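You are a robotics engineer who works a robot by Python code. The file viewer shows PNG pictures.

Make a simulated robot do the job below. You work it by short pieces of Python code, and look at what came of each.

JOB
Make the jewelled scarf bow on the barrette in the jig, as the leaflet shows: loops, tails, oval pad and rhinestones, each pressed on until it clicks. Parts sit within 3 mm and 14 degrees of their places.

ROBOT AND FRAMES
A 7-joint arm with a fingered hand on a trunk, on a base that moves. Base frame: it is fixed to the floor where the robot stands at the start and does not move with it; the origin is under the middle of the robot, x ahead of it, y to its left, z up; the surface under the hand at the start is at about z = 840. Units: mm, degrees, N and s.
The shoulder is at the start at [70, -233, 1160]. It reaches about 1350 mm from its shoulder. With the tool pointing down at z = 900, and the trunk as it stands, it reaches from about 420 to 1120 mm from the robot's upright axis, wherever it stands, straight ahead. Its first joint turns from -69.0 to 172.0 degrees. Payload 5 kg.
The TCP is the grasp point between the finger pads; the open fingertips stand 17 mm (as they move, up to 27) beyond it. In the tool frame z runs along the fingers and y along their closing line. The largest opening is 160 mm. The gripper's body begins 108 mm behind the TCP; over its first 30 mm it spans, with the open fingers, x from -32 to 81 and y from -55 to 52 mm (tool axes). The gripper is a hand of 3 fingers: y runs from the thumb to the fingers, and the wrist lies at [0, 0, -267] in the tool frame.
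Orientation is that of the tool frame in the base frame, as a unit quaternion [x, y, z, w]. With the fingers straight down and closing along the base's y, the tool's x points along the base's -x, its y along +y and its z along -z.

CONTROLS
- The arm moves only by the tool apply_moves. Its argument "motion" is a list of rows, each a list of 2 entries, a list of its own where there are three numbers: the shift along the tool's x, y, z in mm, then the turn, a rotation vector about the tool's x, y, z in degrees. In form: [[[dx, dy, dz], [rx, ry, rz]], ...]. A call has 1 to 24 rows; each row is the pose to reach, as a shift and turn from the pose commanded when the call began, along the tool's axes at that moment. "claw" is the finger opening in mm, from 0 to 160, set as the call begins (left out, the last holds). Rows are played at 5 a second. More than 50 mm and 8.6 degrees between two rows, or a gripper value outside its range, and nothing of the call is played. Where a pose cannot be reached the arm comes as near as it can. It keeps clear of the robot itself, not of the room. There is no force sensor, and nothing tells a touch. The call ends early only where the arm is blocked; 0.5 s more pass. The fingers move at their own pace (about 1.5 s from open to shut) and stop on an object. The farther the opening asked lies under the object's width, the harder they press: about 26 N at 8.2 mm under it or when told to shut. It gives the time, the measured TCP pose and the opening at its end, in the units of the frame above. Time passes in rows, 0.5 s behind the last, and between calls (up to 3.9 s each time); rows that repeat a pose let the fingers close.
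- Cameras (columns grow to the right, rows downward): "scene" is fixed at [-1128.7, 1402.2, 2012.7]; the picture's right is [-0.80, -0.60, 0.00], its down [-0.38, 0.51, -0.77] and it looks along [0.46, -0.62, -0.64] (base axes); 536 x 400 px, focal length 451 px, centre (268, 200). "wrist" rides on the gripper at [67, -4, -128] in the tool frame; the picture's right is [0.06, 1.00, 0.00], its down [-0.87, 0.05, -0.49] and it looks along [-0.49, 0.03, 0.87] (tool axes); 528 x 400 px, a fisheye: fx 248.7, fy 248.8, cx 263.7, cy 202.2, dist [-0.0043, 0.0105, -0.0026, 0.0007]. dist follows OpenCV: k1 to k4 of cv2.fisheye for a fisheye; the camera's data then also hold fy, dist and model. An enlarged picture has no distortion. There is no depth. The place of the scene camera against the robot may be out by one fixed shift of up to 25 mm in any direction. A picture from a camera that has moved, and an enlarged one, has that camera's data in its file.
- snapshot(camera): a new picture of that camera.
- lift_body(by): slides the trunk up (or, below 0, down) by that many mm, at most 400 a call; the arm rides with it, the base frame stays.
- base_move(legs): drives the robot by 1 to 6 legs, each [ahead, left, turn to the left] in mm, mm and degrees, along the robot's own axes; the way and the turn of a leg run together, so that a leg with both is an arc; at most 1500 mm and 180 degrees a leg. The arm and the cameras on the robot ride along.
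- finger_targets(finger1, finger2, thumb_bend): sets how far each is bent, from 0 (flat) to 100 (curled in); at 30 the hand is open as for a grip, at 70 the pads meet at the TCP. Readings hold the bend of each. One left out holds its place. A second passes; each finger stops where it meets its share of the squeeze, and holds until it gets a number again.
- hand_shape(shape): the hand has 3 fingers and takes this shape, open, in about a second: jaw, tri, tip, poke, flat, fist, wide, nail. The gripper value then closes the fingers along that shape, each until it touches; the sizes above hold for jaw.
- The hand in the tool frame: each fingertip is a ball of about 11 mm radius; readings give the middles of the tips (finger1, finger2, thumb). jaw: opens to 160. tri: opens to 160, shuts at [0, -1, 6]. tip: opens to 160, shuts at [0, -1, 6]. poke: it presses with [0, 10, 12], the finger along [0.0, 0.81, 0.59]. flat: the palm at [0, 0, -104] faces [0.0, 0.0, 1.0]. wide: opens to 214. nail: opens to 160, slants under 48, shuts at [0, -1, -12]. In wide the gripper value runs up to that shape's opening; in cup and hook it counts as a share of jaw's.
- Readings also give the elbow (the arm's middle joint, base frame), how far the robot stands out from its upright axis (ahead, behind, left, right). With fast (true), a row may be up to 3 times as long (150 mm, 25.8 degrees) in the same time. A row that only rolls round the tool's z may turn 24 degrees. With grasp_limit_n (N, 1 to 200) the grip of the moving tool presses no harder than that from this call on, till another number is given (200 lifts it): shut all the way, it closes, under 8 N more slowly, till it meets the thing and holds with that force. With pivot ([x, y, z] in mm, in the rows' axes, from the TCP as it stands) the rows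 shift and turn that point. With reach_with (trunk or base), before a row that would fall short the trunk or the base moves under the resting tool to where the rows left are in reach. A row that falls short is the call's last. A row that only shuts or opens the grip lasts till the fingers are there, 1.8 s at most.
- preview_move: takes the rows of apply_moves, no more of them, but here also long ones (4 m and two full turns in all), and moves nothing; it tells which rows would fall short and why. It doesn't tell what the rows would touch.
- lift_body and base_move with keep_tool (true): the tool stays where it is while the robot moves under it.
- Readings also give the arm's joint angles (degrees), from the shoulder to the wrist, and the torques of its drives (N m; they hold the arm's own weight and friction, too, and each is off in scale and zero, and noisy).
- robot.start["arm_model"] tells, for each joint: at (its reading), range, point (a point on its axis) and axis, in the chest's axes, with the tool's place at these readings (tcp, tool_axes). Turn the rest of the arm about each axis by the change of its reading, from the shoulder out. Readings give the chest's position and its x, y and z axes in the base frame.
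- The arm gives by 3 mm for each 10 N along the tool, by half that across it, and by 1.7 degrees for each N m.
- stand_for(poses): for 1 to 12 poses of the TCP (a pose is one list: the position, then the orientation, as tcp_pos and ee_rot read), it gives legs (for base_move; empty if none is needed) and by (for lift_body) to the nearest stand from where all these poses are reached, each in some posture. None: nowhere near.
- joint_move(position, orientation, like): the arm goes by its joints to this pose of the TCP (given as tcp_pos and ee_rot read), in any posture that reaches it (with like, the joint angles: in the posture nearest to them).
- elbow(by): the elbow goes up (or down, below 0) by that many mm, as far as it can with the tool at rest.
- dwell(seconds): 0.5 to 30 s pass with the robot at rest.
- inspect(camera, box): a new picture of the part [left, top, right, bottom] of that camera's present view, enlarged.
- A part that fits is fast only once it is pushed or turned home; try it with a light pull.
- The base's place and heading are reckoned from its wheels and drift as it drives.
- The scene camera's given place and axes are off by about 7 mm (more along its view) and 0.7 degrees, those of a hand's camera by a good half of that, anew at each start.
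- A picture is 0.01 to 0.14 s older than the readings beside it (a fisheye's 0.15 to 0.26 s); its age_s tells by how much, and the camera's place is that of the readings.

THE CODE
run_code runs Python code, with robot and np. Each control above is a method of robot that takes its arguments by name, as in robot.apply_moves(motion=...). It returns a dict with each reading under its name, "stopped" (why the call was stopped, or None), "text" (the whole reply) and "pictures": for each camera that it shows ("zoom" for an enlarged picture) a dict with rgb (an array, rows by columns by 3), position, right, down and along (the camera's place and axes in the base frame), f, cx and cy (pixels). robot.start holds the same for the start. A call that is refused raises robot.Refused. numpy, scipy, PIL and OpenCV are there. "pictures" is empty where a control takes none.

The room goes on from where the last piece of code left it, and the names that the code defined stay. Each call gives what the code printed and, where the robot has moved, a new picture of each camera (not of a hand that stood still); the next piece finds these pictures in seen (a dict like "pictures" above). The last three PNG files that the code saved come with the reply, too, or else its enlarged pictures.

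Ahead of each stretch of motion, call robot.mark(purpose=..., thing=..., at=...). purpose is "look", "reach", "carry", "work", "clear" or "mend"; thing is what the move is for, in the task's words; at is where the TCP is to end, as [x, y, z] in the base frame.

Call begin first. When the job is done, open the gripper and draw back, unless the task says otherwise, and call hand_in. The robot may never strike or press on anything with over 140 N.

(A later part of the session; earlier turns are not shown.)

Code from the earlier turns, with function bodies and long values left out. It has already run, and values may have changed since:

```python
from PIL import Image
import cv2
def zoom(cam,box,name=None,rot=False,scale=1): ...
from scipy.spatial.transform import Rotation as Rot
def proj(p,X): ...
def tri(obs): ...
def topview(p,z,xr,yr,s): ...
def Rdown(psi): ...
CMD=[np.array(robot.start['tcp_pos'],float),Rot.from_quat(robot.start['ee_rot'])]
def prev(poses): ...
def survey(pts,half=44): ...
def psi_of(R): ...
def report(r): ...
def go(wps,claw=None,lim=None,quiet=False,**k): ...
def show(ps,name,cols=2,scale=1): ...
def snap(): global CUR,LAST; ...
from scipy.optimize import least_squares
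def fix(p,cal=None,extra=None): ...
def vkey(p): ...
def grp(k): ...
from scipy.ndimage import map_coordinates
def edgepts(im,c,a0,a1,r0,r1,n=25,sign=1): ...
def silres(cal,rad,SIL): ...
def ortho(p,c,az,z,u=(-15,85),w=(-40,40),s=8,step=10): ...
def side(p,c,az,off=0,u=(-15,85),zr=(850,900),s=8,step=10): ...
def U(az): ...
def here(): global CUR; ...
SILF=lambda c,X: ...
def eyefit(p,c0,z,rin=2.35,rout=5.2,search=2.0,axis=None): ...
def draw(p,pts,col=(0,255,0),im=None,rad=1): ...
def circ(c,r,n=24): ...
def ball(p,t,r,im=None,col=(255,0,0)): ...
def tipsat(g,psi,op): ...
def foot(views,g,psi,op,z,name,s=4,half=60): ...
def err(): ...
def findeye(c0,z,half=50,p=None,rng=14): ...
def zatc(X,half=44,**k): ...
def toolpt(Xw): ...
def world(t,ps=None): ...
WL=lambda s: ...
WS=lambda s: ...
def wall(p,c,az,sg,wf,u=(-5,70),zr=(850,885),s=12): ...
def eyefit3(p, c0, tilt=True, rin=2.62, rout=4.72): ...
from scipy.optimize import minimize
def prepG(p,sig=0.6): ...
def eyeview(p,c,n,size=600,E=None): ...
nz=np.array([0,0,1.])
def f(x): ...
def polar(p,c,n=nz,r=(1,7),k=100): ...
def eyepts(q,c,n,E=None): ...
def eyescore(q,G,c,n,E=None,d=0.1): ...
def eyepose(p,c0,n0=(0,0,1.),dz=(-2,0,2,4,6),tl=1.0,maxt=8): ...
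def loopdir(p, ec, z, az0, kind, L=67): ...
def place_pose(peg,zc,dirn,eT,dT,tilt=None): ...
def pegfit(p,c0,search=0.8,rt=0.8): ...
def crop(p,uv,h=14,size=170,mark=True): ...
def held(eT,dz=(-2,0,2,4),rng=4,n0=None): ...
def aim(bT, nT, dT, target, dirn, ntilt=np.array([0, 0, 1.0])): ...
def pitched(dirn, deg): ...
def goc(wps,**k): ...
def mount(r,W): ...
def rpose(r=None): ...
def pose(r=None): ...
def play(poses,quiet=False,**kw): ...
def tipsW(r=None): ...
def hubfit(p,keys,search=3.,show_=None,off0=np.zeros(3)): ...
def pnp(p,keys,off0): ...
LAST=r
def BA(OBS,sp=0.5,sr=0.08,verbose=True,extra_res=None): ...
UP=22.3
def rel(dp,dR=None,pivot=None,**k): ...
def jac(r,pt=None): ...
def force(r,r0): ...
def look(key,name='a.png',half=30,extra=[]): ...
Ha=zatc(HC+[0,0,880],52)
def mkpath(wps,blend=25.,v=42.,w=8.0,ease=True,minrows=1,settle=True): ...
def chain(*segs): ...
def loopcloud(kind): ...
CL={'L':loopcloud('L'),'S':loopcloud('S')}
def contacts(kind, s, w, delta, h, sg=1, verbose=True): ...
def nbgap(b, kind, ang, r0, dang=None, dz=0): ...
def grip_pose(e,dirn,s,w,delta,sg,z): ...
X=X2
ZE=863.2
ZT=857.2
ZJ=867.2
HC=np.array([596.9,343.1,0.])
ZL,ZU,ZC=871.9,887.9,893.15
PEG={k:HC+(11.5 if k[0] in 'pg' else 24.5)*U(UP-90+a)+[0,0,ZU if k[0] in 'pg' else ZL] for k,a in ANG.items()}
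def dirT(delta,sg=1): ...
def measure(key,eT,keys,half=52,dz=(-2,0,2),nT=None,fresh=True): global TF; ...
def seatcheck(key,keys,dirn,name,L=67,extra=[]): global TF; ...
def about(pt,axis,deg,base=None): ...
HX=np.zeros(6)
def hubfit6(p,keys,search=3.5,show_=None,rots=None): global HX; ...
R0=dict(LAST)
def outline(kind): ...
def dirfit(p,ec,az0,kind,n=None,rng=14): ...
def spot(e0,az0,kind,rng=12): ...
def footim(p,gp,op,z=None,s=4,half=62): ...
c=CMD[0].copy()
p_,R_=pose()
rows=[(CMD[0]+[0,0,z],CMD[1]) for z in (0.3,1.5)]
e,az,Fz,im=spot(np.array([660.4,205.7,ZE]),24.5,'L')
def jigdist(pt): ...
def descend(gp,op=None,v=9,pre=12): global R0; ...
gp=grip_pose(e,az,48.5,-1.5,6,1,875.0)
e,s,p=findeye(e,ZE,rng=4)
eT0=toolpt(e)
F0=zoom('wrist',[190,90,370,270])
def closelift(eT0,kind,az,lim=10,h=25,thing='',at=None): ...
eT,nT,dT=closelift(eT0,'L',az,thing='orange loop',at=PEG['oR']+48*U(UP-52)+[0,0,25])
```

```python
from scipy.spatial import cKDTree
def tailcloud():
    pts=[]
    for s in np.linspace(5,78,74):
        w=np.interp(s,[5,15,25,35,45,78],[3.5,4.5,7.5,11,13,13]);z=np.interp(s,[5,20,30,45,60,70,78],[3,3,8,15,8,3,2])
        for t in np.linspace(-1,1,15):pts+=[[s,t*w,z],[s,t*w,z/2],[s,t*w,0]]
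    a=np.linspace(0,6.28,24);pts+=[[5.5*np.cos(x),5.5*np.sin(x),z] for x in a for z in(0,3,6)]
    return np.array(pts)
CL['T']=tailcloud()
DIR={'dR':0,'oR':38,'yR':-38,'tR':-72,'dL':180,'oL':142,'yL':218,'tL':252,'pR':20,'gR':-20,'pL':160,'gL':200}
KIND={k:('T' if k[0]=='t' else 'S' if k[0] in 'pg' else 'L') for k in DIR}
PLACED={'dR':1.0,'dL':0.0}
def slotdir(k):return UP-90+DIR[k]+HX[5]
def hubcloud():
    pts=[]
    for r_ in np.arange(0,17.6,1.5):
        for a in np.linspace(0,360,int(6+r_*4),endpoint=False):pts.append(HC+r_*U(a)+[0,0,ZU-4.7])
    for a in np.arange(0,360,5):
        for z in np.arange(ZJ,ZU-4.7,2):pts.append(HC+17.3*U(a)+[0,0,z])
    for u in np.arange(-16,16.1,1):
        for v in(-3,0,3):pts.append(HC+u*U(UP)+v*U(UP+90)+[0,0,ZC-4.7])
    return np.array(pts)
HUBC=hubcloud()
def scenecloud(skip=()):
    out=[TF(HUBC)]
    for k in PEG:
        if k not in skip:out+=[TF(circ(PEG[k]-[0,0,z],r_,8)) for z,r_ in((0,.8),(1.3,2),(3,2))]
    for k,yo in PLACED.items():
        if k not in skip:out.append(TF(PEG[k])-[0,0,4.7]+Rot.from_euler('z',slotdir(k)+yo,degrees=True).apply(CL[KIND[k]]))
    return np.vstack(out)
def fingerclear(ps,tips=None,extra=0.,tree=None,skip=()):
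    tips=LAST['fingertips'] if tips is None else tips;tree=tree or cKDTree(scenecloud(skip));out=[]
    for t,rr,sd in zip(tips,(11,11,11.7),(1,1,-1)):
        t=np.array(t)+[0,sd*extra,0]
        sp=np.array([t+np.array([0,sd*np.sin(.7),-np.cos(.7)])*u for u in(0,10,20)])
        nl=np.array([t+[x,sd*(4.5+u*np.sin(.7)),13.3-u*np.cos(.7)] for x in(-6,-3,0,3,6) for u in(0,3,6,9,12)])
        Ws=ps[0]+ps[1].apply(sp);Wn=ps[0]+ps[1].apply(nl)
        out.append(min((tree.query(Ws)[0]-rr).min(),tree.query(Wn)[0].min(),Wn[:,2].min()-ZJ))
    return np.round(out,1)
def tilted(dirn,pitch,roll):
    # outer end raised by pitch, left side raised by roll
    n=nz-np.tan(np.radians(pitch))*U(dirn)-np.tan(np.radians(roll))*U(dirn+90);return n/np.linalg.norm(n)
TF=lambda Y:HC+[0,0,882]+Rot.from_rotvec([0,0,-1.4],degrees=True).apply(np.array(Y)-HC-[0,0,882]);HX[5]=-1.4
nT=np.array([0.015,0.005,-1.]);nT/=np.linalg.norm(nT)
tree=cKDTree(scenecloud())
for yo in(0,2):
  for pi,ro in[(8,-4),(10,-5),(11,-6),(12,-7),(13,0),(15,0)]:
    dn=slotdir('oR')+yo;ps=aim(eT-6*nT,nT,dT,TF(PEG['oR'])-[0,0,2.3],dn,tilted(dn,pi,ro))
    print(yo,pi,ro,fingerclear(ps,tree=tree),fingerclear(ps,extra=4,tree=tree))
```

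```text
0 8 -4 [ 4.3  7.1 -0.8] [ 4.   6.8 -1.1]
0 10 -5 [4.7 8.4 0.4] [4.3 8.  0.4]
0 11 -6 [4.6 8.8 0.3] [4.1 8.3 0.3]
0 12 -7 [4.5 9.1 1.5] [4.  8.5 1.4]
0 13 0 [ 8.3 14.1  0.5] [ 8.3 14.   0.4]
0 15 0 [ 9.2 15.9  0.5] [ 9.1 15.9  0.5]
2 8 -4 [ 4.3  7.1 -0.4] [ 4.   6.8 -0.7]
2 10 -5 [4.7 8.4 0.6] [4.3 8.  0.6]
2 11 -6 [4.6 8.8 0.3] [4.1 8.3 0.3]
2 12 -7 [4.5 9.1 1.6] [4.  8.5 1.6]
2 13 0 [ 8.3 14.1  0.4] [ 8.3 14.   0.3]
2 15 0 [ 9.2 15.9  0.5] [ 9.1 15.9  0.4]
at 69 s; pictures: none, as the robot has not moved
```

```python
from scipy.ndimage import maximum_filter
def heightmap(skip=()):
    c=scenecloud(skip);Hm=np.full((260,260),ZJ);ij=np.round(c[:,:2]-HC[:2]+130).astype(int)
    np.maximum.at(Hm,(ij[:,0],ij[:,1]),c[:,2]);return maximum_filter(Hm,3)
_g=np.array([[np.cos(a)*np.cos(b),np.sin(a)*np.cos(b),np.sin(b)] for b in np.radians(np.arange(-90,91,9)) for a in np.radians(np.arange(0,360,12))])
def fingerpts(t,rr,sd,sl=.7):
    t=np.array(t,float);ax=np.array([0,sd*np.sin(sl),-np.cos(sl)])
    return np.vstack([t+ax*u+rr*_g for u in(0,10,20)]+[np.array([t+[x,sd*4.5,13.3]+ax*u for x in(-6,-3,0,3,6) for u in(0,3,6,9,12)])])
def fingerclear(ps,tips=None,extra=0.,Hm=None,skip=()):
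    tips=LAST['fingertips'] if tips is None else tips;Hm=heightmap(skip) if Hm is None else Hm;out=[]
    for t,rr,sd in zip(tips,(11,11,11.7),(1,1,-1)):
        W=ps[0]+ps[1].apply(fingerpts(np.array(t)+[0,sd*extra,0],rr,sd));ij=np.clip(np.round(W[:,:2]-HC[:2]+130).astype(int),0,259)
        out.append((W[:,2]-Hm[ij[:,0],ij[:,1]]).min())
    return np.round(out,1)
Hm=heightmap()
for yo in(0,2):
  for pi,ro in[(10,-5),(11,-6),(12,-7),(13,-8),(13,-4),(15,0),(15,-3)]:
    dn=slotdir('oR')+yo;ps=aim(eT-6*nT,nT,dT,TF(PEG['oR'])-[0,0,2.3],dn,tilted(dn,pi,ro))
    print(yo,pi,ro,fingerclear(ps,Hm=Hm),fingerclear(ps,extra=4,Hm=Hm))
```

```text
0 10 -5 [ 4.7  8.4 -1.6] [ 4.3  8.  -1.7]
0 11 -6 [ 4.6  8.8 -0.2] [ 4.1  8.3 -0.3]
0 12 -7 [4.5 9.1 1.3] [4.  8.5 1.1]
0 13 -8 [4.4 9.4 2.6] [3.8 8.7 2.6]
0 13 -4 [ 6.4 11.8  0.2] [ 6.  11.4 -0. ]
0 15 0 [ 9.2 15.9 -0.6] [ 9.1 15.9 -1.2]
0 15 -3 [ 7.7 14.2  1.1] [ 7.4 13.9  0.9]
2 10 -5 [ 4.7  8.4 -1.4] [ 4.3  8.  -1.6]
2 11 -6 [ 4.6  8.8 -0. ] [ 4.1  8.3 -0. ]
2 12 -7 [4.5 9.1 1.5] [4.  8.5 1.4]
2 13 -8 [4.4 9.4 2.8] [3.8 8.7 2.8]
2 13 -4 [ 6.4 11.8  0.3] [ 6.  11.4  0.1]
2 15 0 [ 9.2 15.9 -0.5] [ 9.1 15.9 -1. ]
2 15 -3 [ 7.7 14.2  1.3] [ 7.4 13.9  1. ]
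at 69 s; pictures: none, as the robot has not moved
```

```python
def freepegs(key):return [k for k in PEG if k not in PLACED and k!=key]
def carry(key,eT,nT,dT,yo,pi,ro,via=(),gap=4.,up=22):
    dn=slotdir(key)+yo;tp=aim(eT-6*nT,nT,dT,TF(PEG[key])+[0,0,gap],dn,tilted(dn,pi,ro))
    pv=prev(list(via)+[tp]);print(pv['text'].split('\n')[0])
    if 'every row' not in pv['text']:print(pv['text']);return
    r=goc(list(via)+[(tp[0]+[0,0,up]+6*U(dn),tp[1]),tp],v=30,blend=14)
    return tp
def check(key,eT,nT,dT,keys=None,name='a.png'):
    x,eT,nf,d,Hi,iv=measure(key,eT,keys or freepegs(key),nT=nT)
    Rr=pose()[1];a0=psi_of(Rot.align_vectors([Rr.apply(dT)],[[1,0,0]])[0]);w=Rr.apply(dT);a0=np.degrees(np.arctan2(w[1],w[0]))
    Fz=zoom('wrist',[190,70,380,260]);a,im=dirfit(Fz,world(eT),a0,KIND[key],n=Rr.apply(nT),rng=6)
    yaw=(a-slotdir(key)+180)%360-180;print('yaw off %.1f (by hand %.1f)'%(yaw,(a0-slotdir(key)+180)%360-180))
    show([Hi,iv,im],name,cols=3);return eT,d,yaw
tp=carry('oR',eT,nT,dT,1.5,12.5,-7.5,via=[(CMD[0]+[-8,12,18],Rdown(205))])
eT,d,yaw=check('oR',eT,nT,dT)
```

```text
every row is in reach
t 71.0 tcp [657.2 314.2 902.3] psi 157.9 err [-1.2  3.7  0.7] rot err [-0.06  0.17 -0.07] w 33.6 stop None
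  tips [[15.4, 26.2, 5.8], [-14.7, 28.3, 6.3], [0.5, -28.6, 5.3]] bend [62.0, 61.0, 62.0]
  q [122.5, -20.7, -115.8, 83.5, -70.7, 30.3, 122.4] tq [40.69, 12.06, 12.58, -8.9, -0.48, 0.45, 0.09]
Traceback (most recent call last):
  File "code75", line 10, in check
    x,eT,nf,d,Hi,iv=measure(key,eT,keys or freepegs(key),nT=nT)
                    ~~~~~~~^^^^^^^^^^^^^^^^^^^^^^^^^^^^^^^^^^^^
  File "code57", line 18, in measure
    x,TF,n,rms=hubfit6(H,keys);eT,nf,sc,iv=held(eT,dz=dz,n0=nT)
               ~~~~~~~^^^^^^^^
  File "code64", line 32, in hubfit6
    s=least_squares(f,x,loss='soft_l1',f_scale=0.4);x=s.x
  File "code64", line 31, in <lambda>
    f=lambda x:np.r_[np.concatenate([proj(q,tf(x,PEG[k]))[0]-uv for k,uv in obs]),x[2]*0.1,x[3:5]*0.6]
                     ~~~~~~~~~~~~~~^^^^^^^^^^^^^^^^^^^^^^^^^^^^^^^^^^^^^^^^^^^^^^
ValueError: need at least one array to concatenate
at 71 s; pictures: scene, wrist, 350_zoom.png
```

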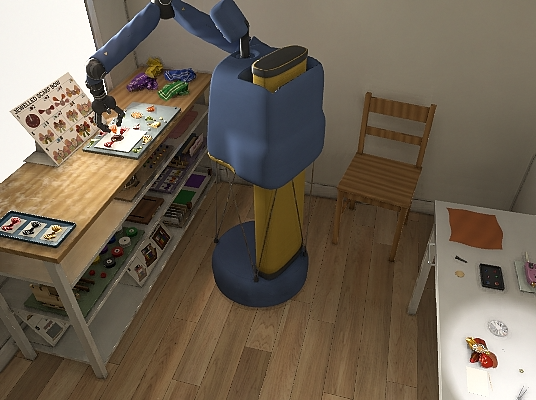

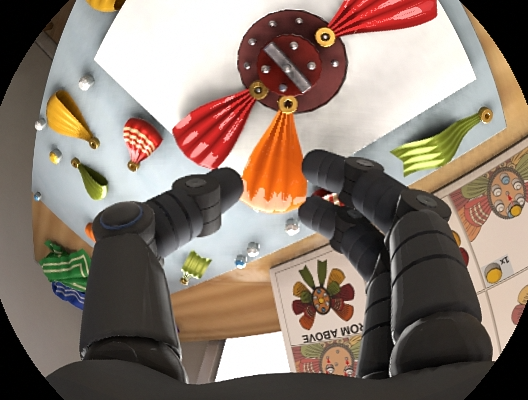

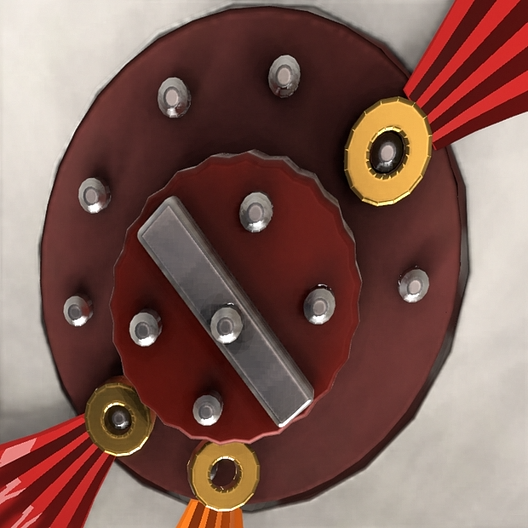

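```python
def pegprof(p,TFn,keys):
    q=fix(p);G=prepG(p,0.5);a=np.linspace(0,2*np.pi,36,endpoint=False);cs=np.c_[np.cos(a),np.sin(a),0*a]
    rs=np.arange(0.5,2.8,0.05);zs=np.arange(0,2.6,0.1);M=np.zeros((len(zs),len(rs)))
    Cc=TFn(np.array([PEG[k] for k in keys]))
    for i,z in enumerate(zs):
        for j,r_ in enumerate(rs):
            A_=proj(q,(Cc[:,None]+cs*(r_+.12)-[0,0,z]).reshape(-1,3));B_=proj(q,(Cc[:,None]+cs*(r_-.12)-[0,0,z]).reshape(-1,3))
            df=np.array([map_coordinates(g,[A_[:,1],A_[:,0]],order=1)-map_coordinates(g,[B_[:,1],B_[:,0]],order=1) for g in G])
            M[i,j]=np.sqrt(np.minimum(np.linalg.norm(df,axis=0),60)).mean()
    return M,zs,rs
xx,TFn,n,rms=hubfit6(Ha,[k for k in PEG if k!='dL'],rots=[-1,1]);print(xx,n,rms);HX[5]=-1.4
M,zs,rs=pegprof(Ha,TFn,['oR','dR','yR','tR','tL','pR','gR'])
for lo,hi in((0.5,1.3),(1.6,2.7)):
    m=(rs>=lo)&(rs<=hi);i,j=np.unravel_index(np.argmax(M[:,m]),M[:,m].shape);print(zs[i],rs[m][j],M[:,m].max())
Image.fromarray(cv2.resize((255*(M-M.min())/np.ptp(M)).astype(np.uint8),None,fx=14,fy=14,interpolation=0)).save('a.png')
```

```text
[ 0.2128218  -0.39854976  0.52648421 -0.368412   -0.16476566  0.17923971] 12 0.21552616871872002
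0.1 0.8000000000000003 7.515429973602295
0.30000000000000004 1.9500000000000013 7.19490385055542
at 71 s; pictures: a.png
```

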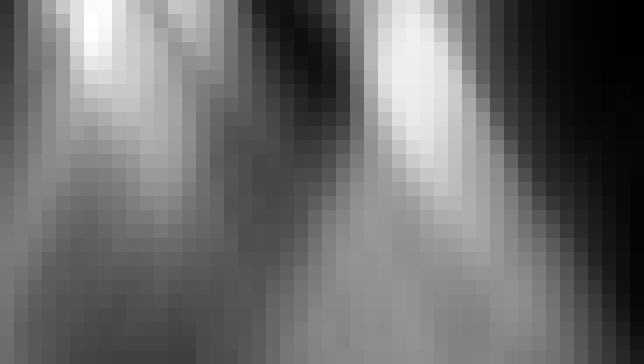

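```python
_a=np.linspace(0,2*np.pi,24,endpoint=False);_cs=np.c_[np.cos(_a),np.sin(_a),0*_a]
RING=np.stack([_cs*.66,_cs*.94,_cs*1.8-[0,0,.75],_cs*2.14-[0,0,.75],_cs*1.3-[0,0,.5],_cs*2.8-[0,0,.75]])
def pegscores(q,G,gr,Cc):
    uv=proj(q,(Cc[:,None,None,:]+RING[None]).reshape(-1,3));co=[uv[:,1],uv[:,0]]
    v=np.array([map_coordinates(g,co,order=1,mode='nearest') for g in G]).reshape(3,len(Cc),6,-1)
    w=map_coordinates(gr,co,order=1,mode='nearest').reshape(len(Cc),6,-1)
    e1=np.sqrt(np.minimum(np.linalg.norm(v[:,:,0]-v[:,:,1],axis=0),50)).mean(1)
    e2=np.sqrt(np.minimum(np.linalg.norm(v[:,:,2]-v[:,:,3],axis=0),50)).mean(1)
    flat=np.minimum(v[:,:,0].mean(0).std(1),30)
    return e1+0.8*e2-0.08*flat+6*np.abs(w[:,[0,4]].mean((1,2))-w[:,5].mean(1))
def hubfit6(p,keys,search=3.5,show_=None,rots=None,model=None,c0=None,x0=None):
    global HX
    PG=model or PEG
    q=fix(p);c0=HC+[0,0,882] if c0 is None else c0;im=p['rgb'].astype(np.float32);G=prepG(p,0.6)
    tf=lambda x,Y:c0+Rot.from_rotvec(x[3:],degrees=True).apply(np.array(Y)-c0)+x[:3]
    gr=cv2.GaussianBlur(np.clip((im[...,1]+im[...,2])/2/(im[...,0]+8),0,1),(0,0),0.7)
    Cc=np.array([PG[k] for k in keys]);sc=lambda x:pegscores(q,G,gr,tf(x,Cc)).mean()
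    rots=HX[5]+np.array([-2,0,2.]) if rots is None else rots
    cand=[np.array([dx,dy,0,0,0,a]) for dx in np.arange(-search,search+1e-6,.35) for dy in np.arange(-search,search+1e-6,.35) for a in rots]
    ss=np.array([sc(k) for k in cand]);best=None
    for i in np.argsort(-ss)[:3]:
        y0=cand[i][[0,1,2,5]];F=lambda y:-sc(np.array([y[0],y[1],y[2],0,0,y[3]]))
        s=minimize(F,y0,method='Nelder-Mead',options=dict(initial_simplex=np.vstack([y0,y0+np.diag([.2,.2,1.5,.8])]),xatol=0.02,fatol=2e-3))
        if best is None or s.fun<best.fun:best=s
    x=np.array([*best.x[:3],0,0,best.x[3]])
    for srch in(0.4,0.2):
        obs=[];gd=np.array([[dx,dy,0] for dx in np.linspace(-srch,srch,11) for dy in np.linspace(-srch,srch,11)])
        for k in keys:
            c=tf(x,PG[k])+gd;s=pegscores(q,G,gr,c);obs.append((k,proj(q,c[np.argmax(s)])[0]))
        f=lambda x:np.r_[np.concatenate([proj(q,tf(x,PG[k]))[0]-uv for k,uv in obs]),x[2]*0.1,x[3:5]*0.6]
        s=least_squares(f,x,loss='soft_l1',f_scale=0.4);x=s.x
    if show_:show([crop(p,uv,20,110) for k,uv in obs],show_,cols=8)
    if model is None:HX=x.copy()
    return x,(lambda Y:tf(x,Y)),len(obs),float(np.sqrt((s.fun**2).mean()))
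print(hubfit6(Ha,[k for k in PEG if k!='dL'],rots=[-1,1]));HX[5]=-1.4
eT,d,yaw=check('oR',eT,nT,dT)
```

```text
(array([ 0.37510667, -0.38826895,  0.74052758, -0.40617641,  0.04618222,
        0.06464463]), <function hubfit6.<locals>.<lambda> at 0x7f8e3f65f420>, 12, 0.5462276198442845)
hub [-0.51 -1.32 -0.63  0.37 -0.14  0.01] 10 0.44 | eT [48.38  6.12 14.6 ] n(world) [-0.132  0.246  0.96 ] 18.7 | eyelet bottom - peg top [0.34 3.02 0.92]
yaw off 1.0 (by hand 1.9)
at 71 s; pictures: a.png
```

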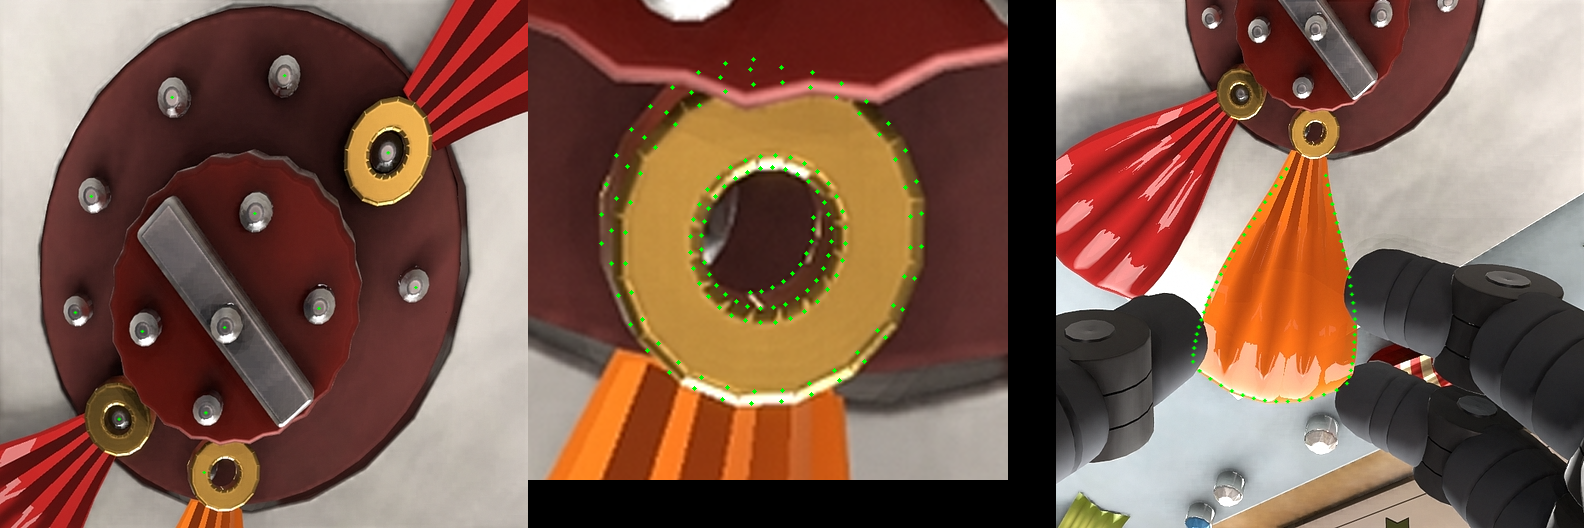

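```python
eT=np.array([48.5,6.08,14.0])
r=play([(CMD[0]+np.array([-d[0],-d[1],0.3])*f,CMD[1]) for f in(0.55,1,1)])
eT,d,yaw=check('oR',eT,nT,dT)
```

```text
t 72.3 tcp [656.7 310.1 903.5] psi 157.9 err [-1.4  2.6  1.6] rot err [ 0.03  0.03 -0.07] w 33.5 stop None
  tips [[15.4, 26.2, 5.8], [-14.7, 28.3, 6.3], [0.5, -28.6, 5.3]] bend [62.0, 61.0, 62.0]
  q [122.5, -20.1, -115.6, 84.1, -70.7, 30.1, 122.4] tq [40.98, 14.1, 11.36, -8.96, -0.71, -0.04, 0.02]
hub [-0.48 -1.59  0.54 -0.   -0.07 -0.09] 10 0.47 | eT [48.38  6.02 15.23] n(world) [-0.132  0.252  0.959] 19.3 | eyelet bottom - peg top [-0.83 -1.08  0.71]
yaw off 1.3 (by hand 2.0)
at 72 s; pictures: scene, wrist, a.png
```

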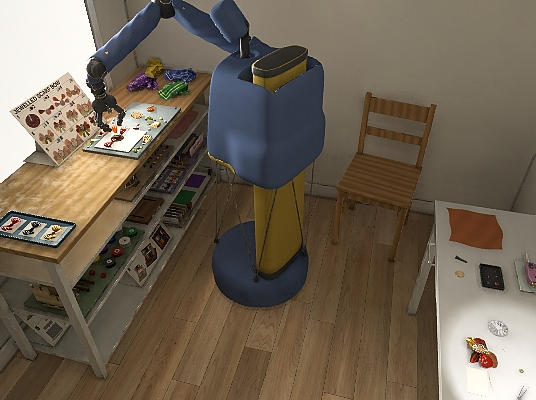

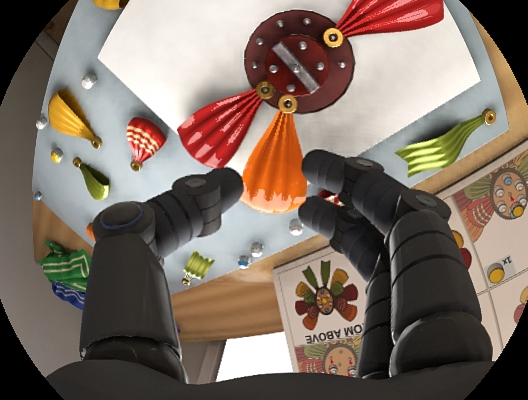

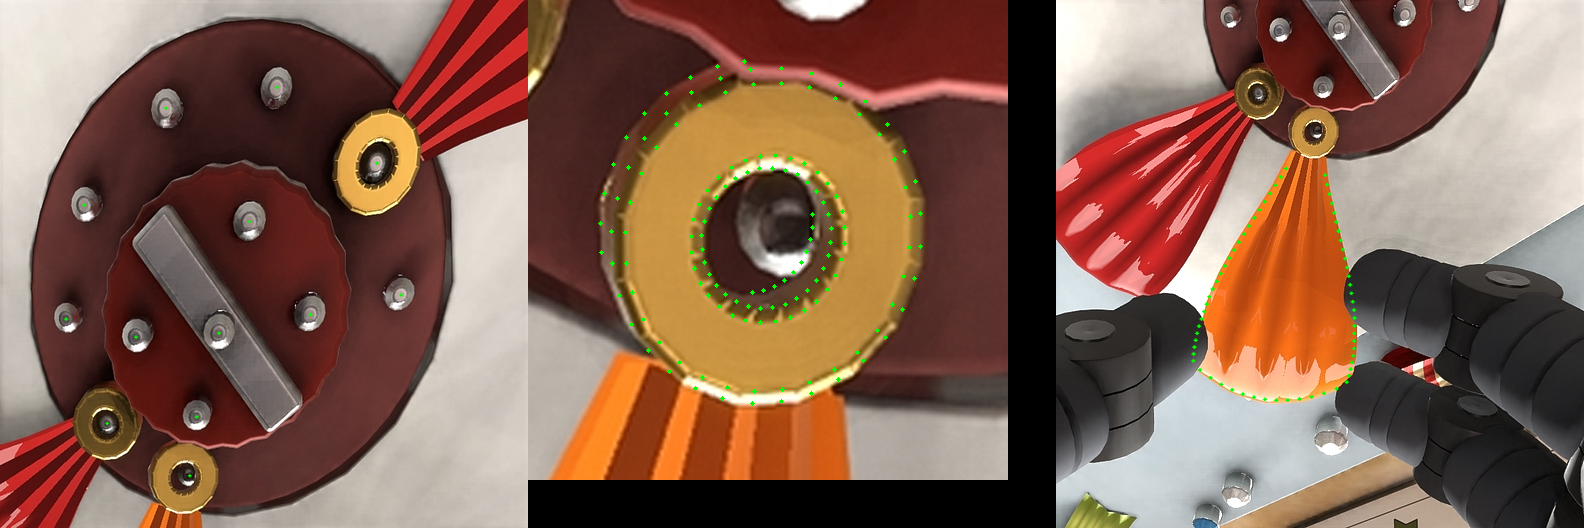

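```python
R0=dict(LAST);c=CMD[0]+[-d[0]*.85,-d[1]*.85,0]
r=play([(c-[0,0,z],CMD[1]) for z in(0.3,1.8,3.2,3.7,3.7)]);print(force(LAST,R0))
eT_,d,yaw=check('oR',eT,nT,dT)
```

```text
t 73.7 tcp [656.4 309.9 900. ] psi 157.9 err [-2.4  1.5  1.8] rot err [-0.06  0.17 -0.07] w 34.1 stop None
  tips [[15.4, 26.2, 5.8], [-14.6, 27.6, 5.6], [0.5, -28.6, 5.3]] bend [63.0, 62.0, 62.0]
  q [122.2, -20.2, -115.8, 83.9, -70.6, 29.9, 122.3] tq [41.12, 15.1, 11.35, -10.16, -0.45, -0.05, -0.04]
[-0.4 -0.8 -0.6]
hub [-0.69 -1.96  0.33 -0.13 -0.1   0.02] 10 0.5 | eT [48.7   5.65 13.79] n(world) [-0.252  0.163  0.954] 19.4 | eyelet bottom - peg top [ 0.   -1.05 -1.77]
yaw off 0.9 (by hand 2.0)
at 74 s; pictures: scene, wrist, a.png
```

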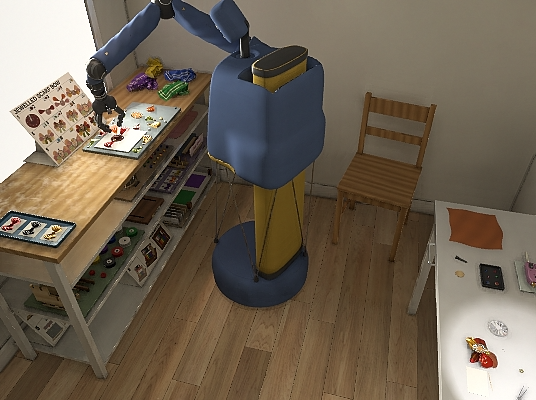

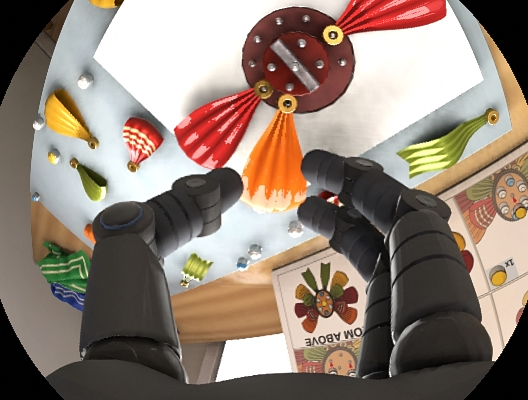

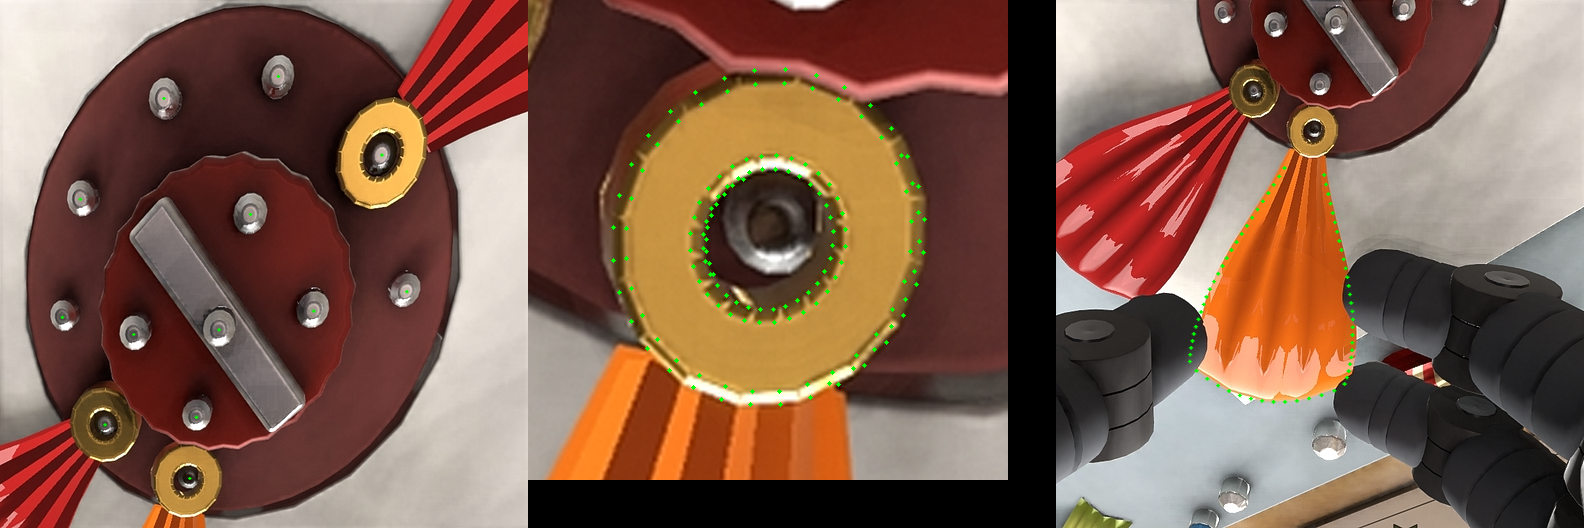

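```python
c=CMD[0]+[0.2,0.6,-0.9]
r=play([(c,CMD[1])],quiet=True)
robot.mark(purpose='clear',thing='orange loop',at=[float(a) for a in pose()[0]])
r=play([(c,CMD[1]),(c+[0,0,0.5],CMD[1]),(c+[0,0,1],CMD[1])],claw=46)
seatcheck('oR',freepegs('oR'),UP-90+38,'a.png',extra=[zoom('scene',[100,118,140,152]),zatc(HC+[0,0,880],60)])
```

```text
t 76.1 tcp [657.9 312.8 899.5] psi 157.9 err [-1.1  3.8  1.2] rot err [ 0.03  0.03 -0.07] w 46.4 stop None
  tips [[15.1, 33.0, 6.1], [-15.0, 33.6, 5.5], [-0.3, -33.7, 4.5]] bend [59.0, 59.0, 58.0]
  q [122.2, -20.4, -115.8, 83.6, -70.7, 29.9, 122.2] tq [42.37, 13.97, 11.38, -10.44, -0.85, -0.04, -0.08]
hub [-0.22 -0.77  1.17 -0.06 -0.07 -0.07] 0.5 eyelet top - peg top [-3.89  1.51  3.81] axis [-0.033 -0.037  0.999] tool [52.02  4.64 12.88]
at 76 s; pictures: scene, wrist, a.png
```

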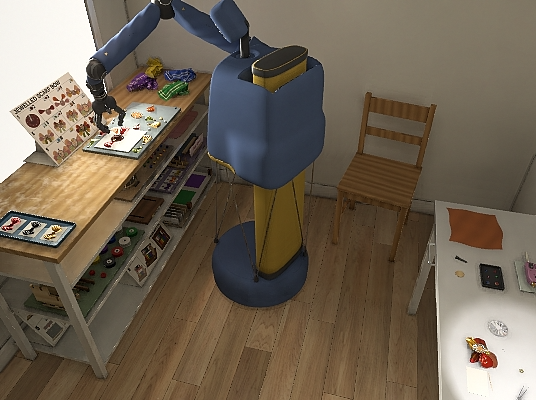

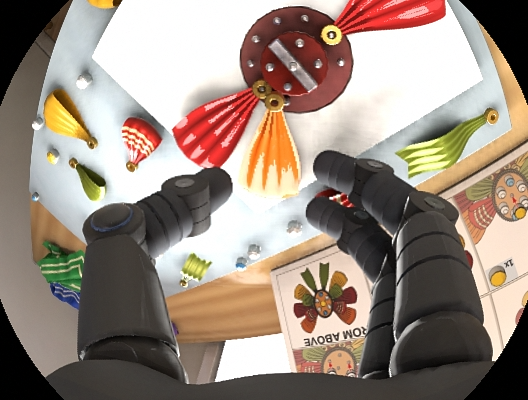

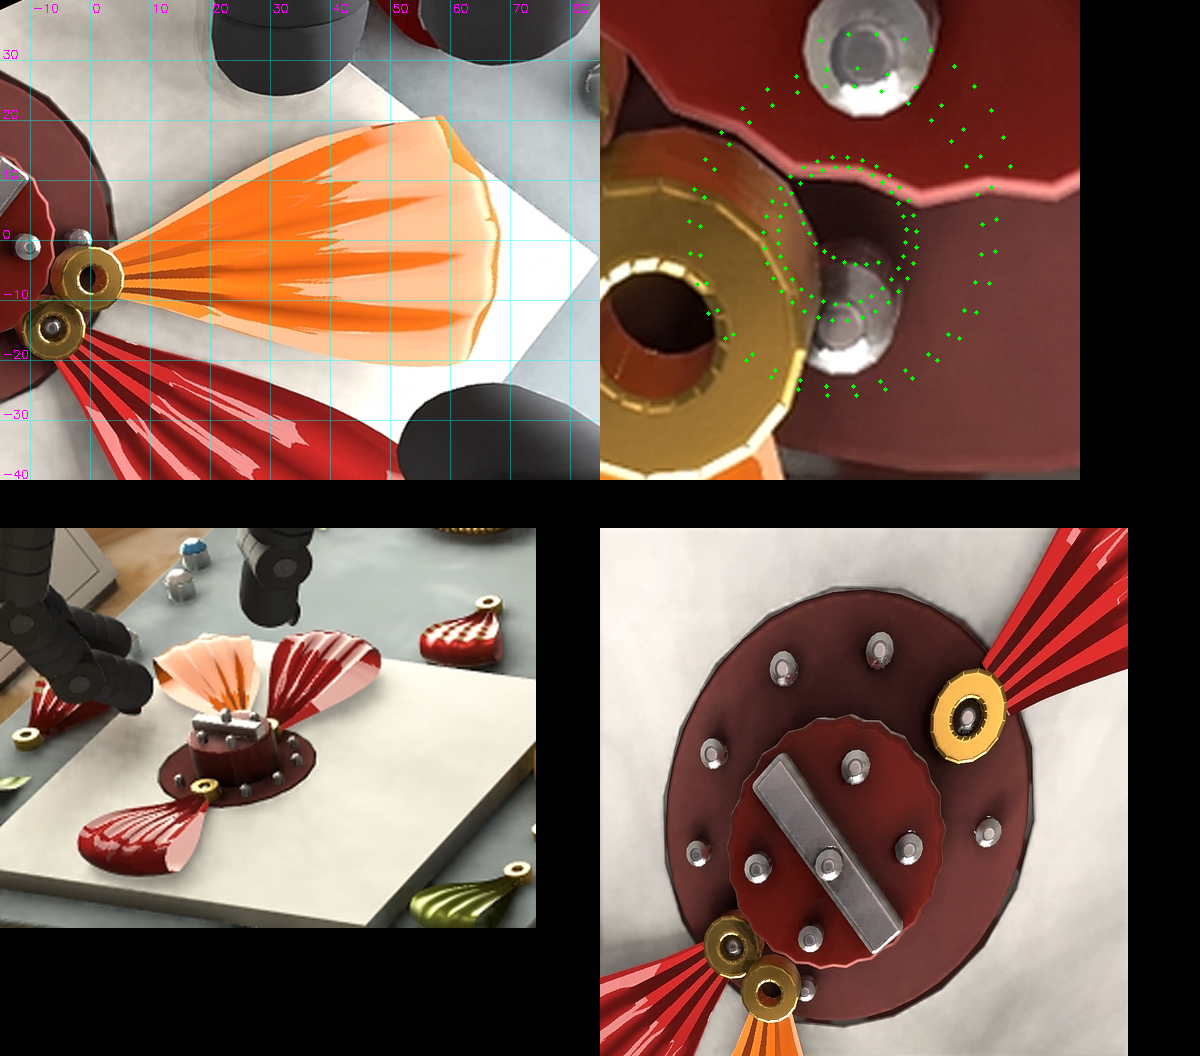

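```python
pk=TF(PEG['oR']);dn=slotdir('oR')
c0,s,p=findeye(pk-6*U(dn+90),pk[2]+6,half=36,rng=3)
c_,n_,sc=eyepose(p,c0,dz=(-3,-1,1,3),maxt=14);print(np.round(c_-pk,2),np.round(n_,3),sc)
def loopframe(v,dn):return np.round([v@U(dn),v@U(dn+90),v[2]],2)
print('top',loopframe(c_-pk,dn),'bottom',loopframe(c_-6*n_-pk,dn),'n',loopframe(n_,dn),'DR peg',loopframe(TF(PEG['dR'])-pk,dn))
Fz=zoom('wrist',[170,70,380,260]);a,im=dirfit(Fz,c_,dn+5,'L',n=n_,rng=8);print(a-dn)
show([eyeview(p,c_,n_,528),im,zoom('scene',[108,122,130,142])],'a.png')
```

```text
[-2.78 -5.93  3.92] [ 0.03  -0.011  0.999] 18.792076110839844
top [ 0.54 -6.53  3.92] bottom [ 0.35 -6.56 -2.08] n [0.03 0.   1.  ] DR peg [ -5.19 -15.08  -0.  ]
6.875
at 76 s; pictures: a.png
```

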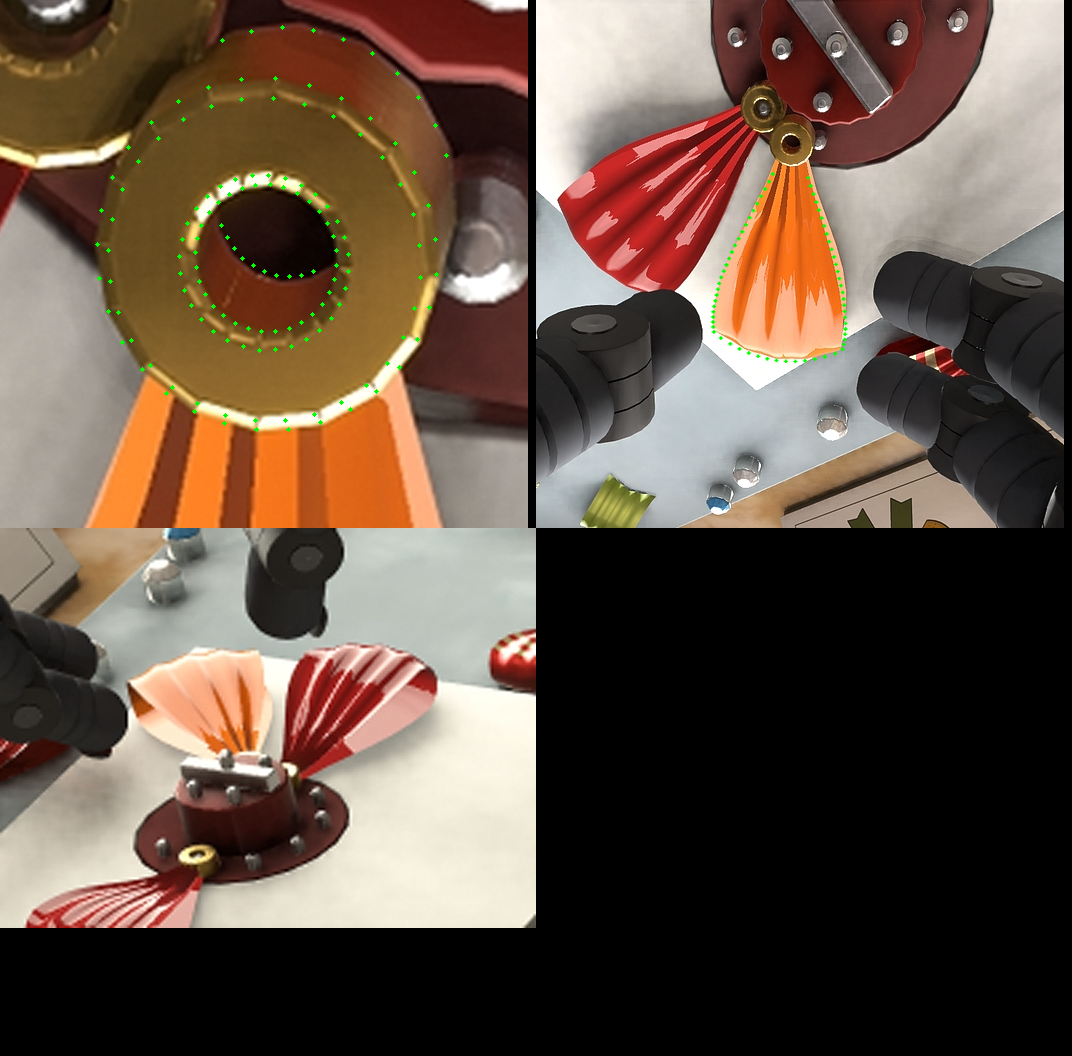

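```python
Hm=heightmap();E0=c_.copy();az0=a
def tipsop(op):return [[15,op/2+11,6],[-15,op/2+11,6],[0,-op/2-12,5]]
def thumbat(az,s,w,z,op=50,dl=7):
    R=Rdown(az+180+dl);t=E0+s*U(az)+w*U(az+90);t[2]=0;p=t-R.apply(tipsop(op)[2]);p[2]=z;return (p,R)
print('start',[fingerclear(thumbat(az0,s_,w_,888),tipsop(50),Hm=Hm) for s_,w_ in((70,-33),(72,-31),(68,-33))])
for th in(8,11,14,17,20):
    ps=thumbat(az0+th,52,-32.5,888);print(th,fingerclear(ps,tipsop(50),Hm=Hm),[np.round([(ps[0]+ps[1].apply(t)-HC)@U(UP-90),(ps[0]+ps[1].apply(t)-HC)@U(UP)],0) for t in tipsop(50)])
print(np.round([(X['eP2']-HC)@U(UP-90),(X['eP2']-HC)@U(UP)]),np.round([(X['jig1']-HC)@U(UP-90),(X['jig1']-HC)@U(UP)]),np.round([(X['jig2']-HC)@U(UP-90),(X['jig2']-HC)@U(UP)]))
print(pose()[0],HX)
```

```text
start [array([1.5, 1.5, 2.5]), array([1.5, 1.5, 2.5]), array([1.5, 1.5, 2.5])]
8 [ 1.5  1.5 -7.1] [array([11., 55.]), array([26., 81.]), array([82., 32.])]
11 [1.5 1.5 0.4] [array([ 9., 55.]), array([22., 81.]), array([81., 34.])]
14 [1.5 1.5 2.5] [array([ 6., 54.]), array([19., 81.]), array([79., 37.])]
17 [1.5 1.5 2.5] [array([ 4., 53.]), array([15., 81.]), array([78., 40.])]
20 [1.5 1.5 2.5] [array([ 2., 52.]), array([11., 80.]), array([76., 43.])]
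[  8. 104.] [95. 70.] [-95.  70.]
[658.19579105 311.01574243 899.72363408] [-0.217087   -0.77108779  1.17445493 -0.06148577 -0.07364066 -0.07315639]
at 76 s; pictures: none, as the robot has not moved
```

```python
zz=888+HX[2]*0.6
st=thumbat(az0,71,-32.5,zz)
robot.mark(purpose='mend',thing='orange loop',at=[float(a) for a in thumbat(az0+15,52,-33,zz)[0]])
p_,R_=pose();e_=p_-CMD[0];dR=R_.inv()*CMD[1];cv=lambda ps:(ps[0]-e_,ps[1]*dR)
rows=chain(([cv((p_+[0,0,7],R_)),cv((st[0]+[0,0,19],st[1])),cv(st)],dict(v=12,w=6,blend=5,settle=False)),
           ([cv(thumbat(az0+3,67,-31,zz)),cv(thumbat(az0+9,66,-30.5,zz)),cv(thumbat(az0+15,64,-31,zz)),cv(thumbat(az0+15,53,-33,zz))],dict(v=5,w=4,blend=3)))
r=play(rows,claw=50)
c0,s,p=findeye(E0,E0[2],half=40,rng=6);c_,n_,sc=eyepose(p,c0,dz=(-3,-1,1,3),maxt=14)
Fz=zoom('wrist',[170,70,380,260]);a,im=dirfit(Fz,c_,az0+14,'L',n=n_,rng=14);print(c_,n_,a-dn,toolpt(c_))
show([eyeview(p,c_,n_,528),im,zoom('scene',[104,118,134,146])],'a.png')
```

```text
t 79.2 tcp [663.8 318.6 889.8] psi 179.0 err [-0.7 -0.7  2.5] rot err [ 0.12 -0.35 -0.04] w 50.0 stop None
  tips [[15.1, 35.1, 6.2], [-15.5, 35.4, 7.4], [-0.5, -39.5, 5.3]] bend [58.0, 58.0, 57.0]
  q [120.0, -13.1, -115.5, 87.3, -58.7, 30.0, 103.1] tq [42.2, 7.33, 15.01, -8.04, 0.54, 1.71, 0.17]
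[612.32577094 326.64691675 880.83090788] [-0.11225098 -0.08912027  0.98967535] 7.375 [52.93319566  7.89013063 10.32475459]
at 79 s; pictures: scene, wrist, a.png
```

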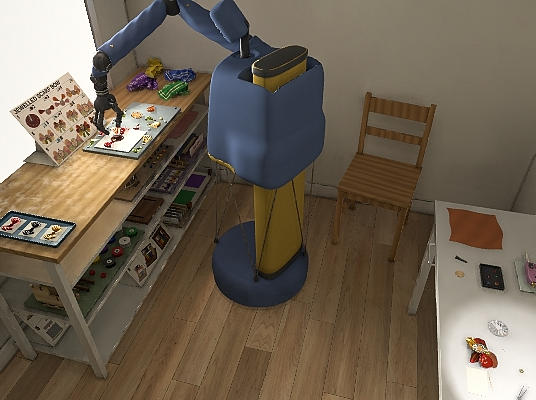

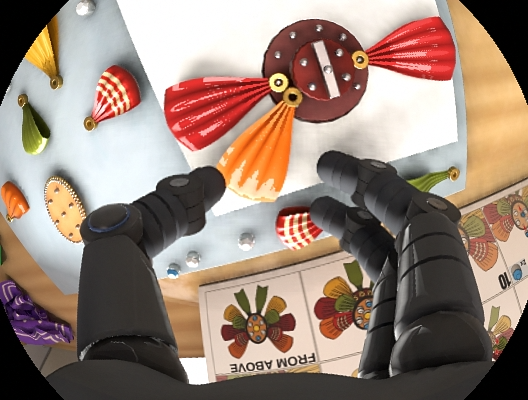

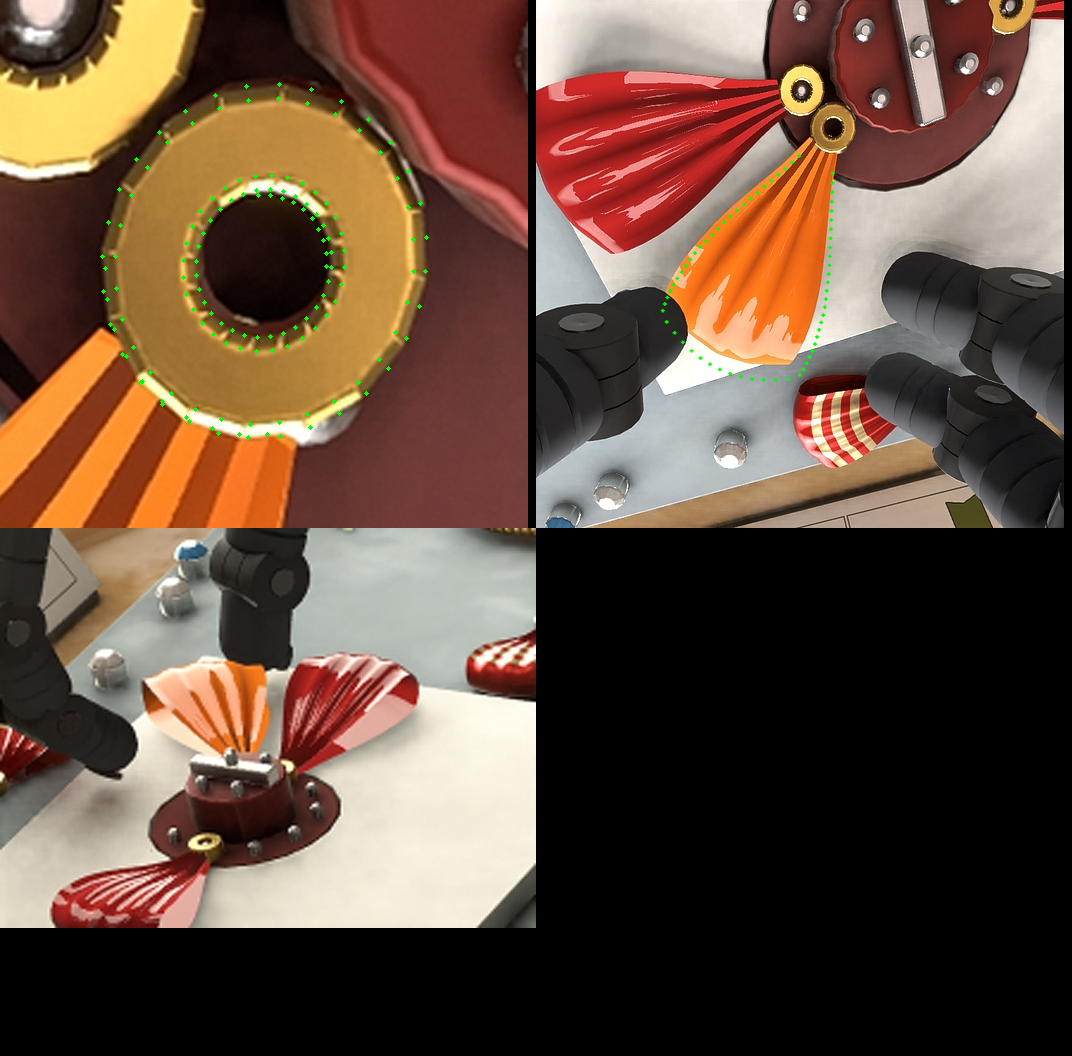

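```python
c=CMD[0].copy();u=U(az0)
r=play([(c+u*a_+[0,0,z],CMD[1]) for a_,z in((2,2),(4,7),(5,14),(5,19),(5,19.1))])
H=zatc(HC+[0,0,880],52);x,TF,n,rms=hubfit6(H,[k for k in freepegs('oR')]);print(np.round(x,2),rms)
pk=TF(PEG['oR']);dn=slotdir('oR')
c0,s,p=findeye(c_,pk[2]+5,half=40,rng=7);c_,n_,sc=eyepose(p,c0,dz=(-3,-1,1,3),maxt=14)
Fz=zoom('wrist',[170,60,380,250]);a,im=dirfit(Fz,c_,az0,'L',n=n_,rng=14)
print('top',loopframe(c_-pk,dn),'n',loopframe(n_,dn),a-dn)
show([eyeview(p,c_,n_,528),im,zoom('scene',[104,118,134,146]),H],'a.png')
```

```text
t 80.6 tcp [669.4 318.7 907.4] psi 178.7 err [0.3 1.4 1. ] rot err [ 0.01 -0.12  0.19] w 49.6 stop None
  tips [[15.1, 35.1, 6.2], [-15.5, 35.4, 7.4], [-0.6, -37.1, 4.8]] bend [58.0, 58.0, 57.0]
  q [120.9, -12.6, -114.8, 86.7, -59.5, 31.3, 102.5] tq [44.83, 11.51, 13.12, -10.25, -0.18, 0.17, 0.03]
[-0.68 -0.15  0.19 -0.16 -0.18 -0.22] 0.3610588412401074
top [-2.45 -3.73  4.99] n [-0.03 -0.12  0.99] 8.518999852467761
at 81 s; pictures: scene, wrist, a.png
```

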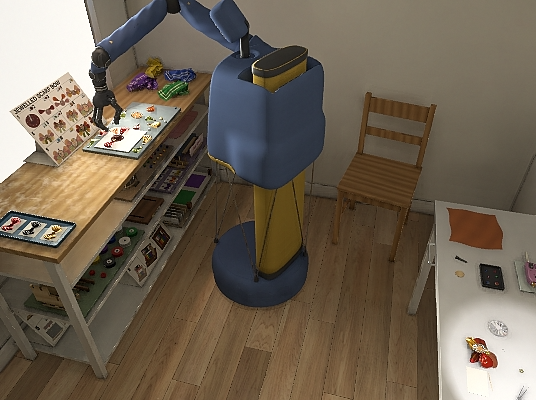

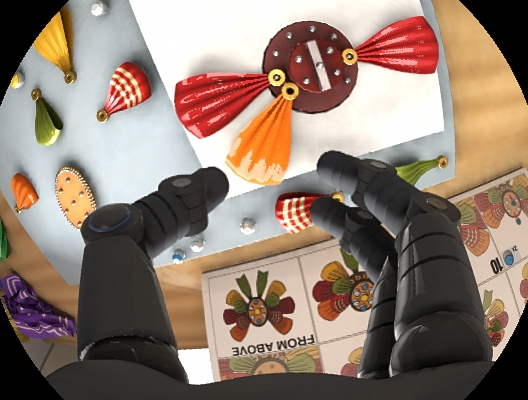

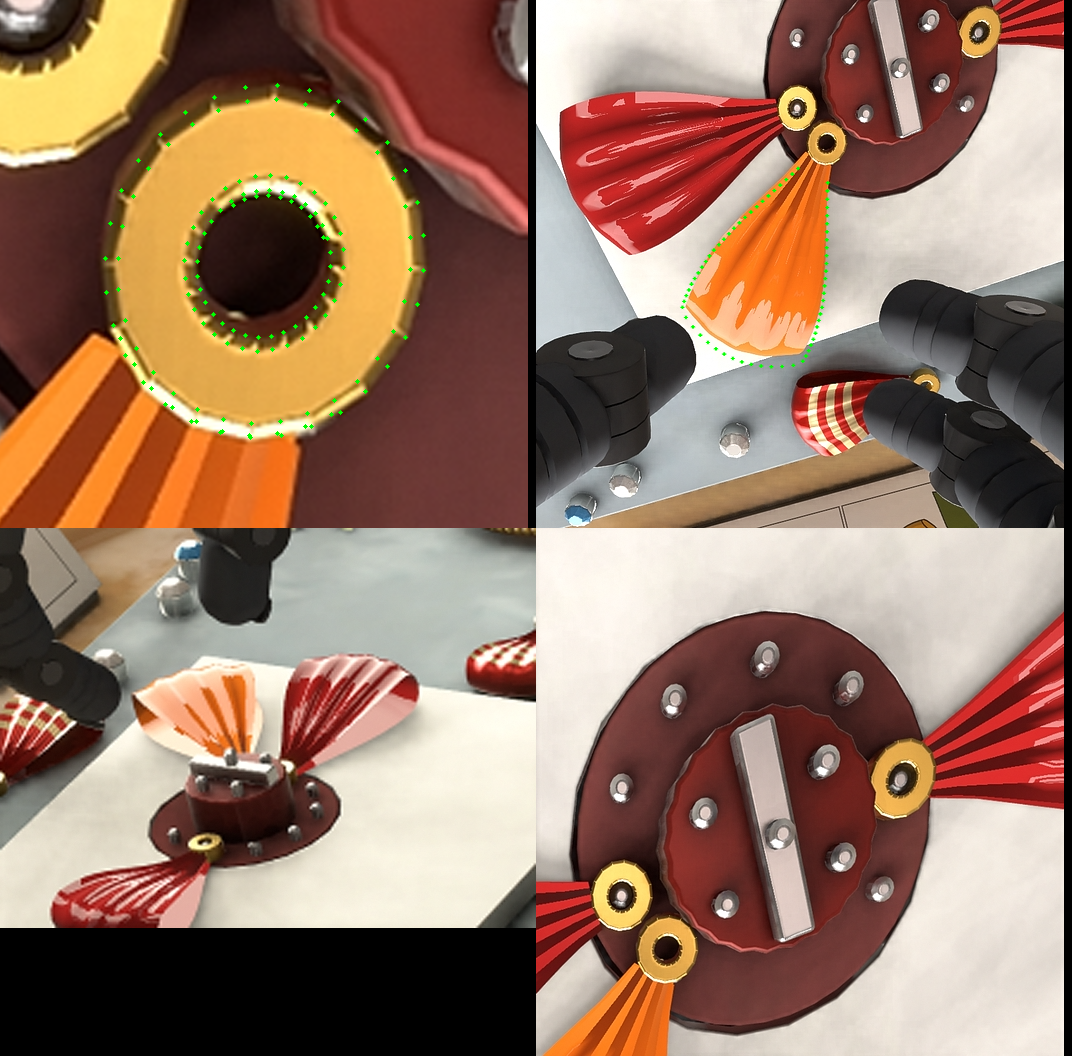

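```python
Sz=zoom('scene',[98,108,126,136])
# scene camera offset from the barrette's centre peg
def sproj(p,Xs,sh):return proj(p,np.atleast_2d(Xs)+sh)
im=cv2.resize(Sz['rgb'],None,fx=2.5,fy=2.5,interpolation=cv2.INTER_CUBIC);im=np.clip(255*(im/255.)**0.55,0,255).astype(np.uint8)
print(proj(Sz,[PEG['c']]+tipsW())*2.5,Sz['rgb'].shape)
Image.fromarray(im).save('a.png')
```

```text
[[720.34911118 795.52348074]
 [367.50520552 642.53086882]
 [229.96548799 579.54063408]
 [733.49393982 388.47587335]] (400, 536, 3)
at 81 s; pictures: a.png
```

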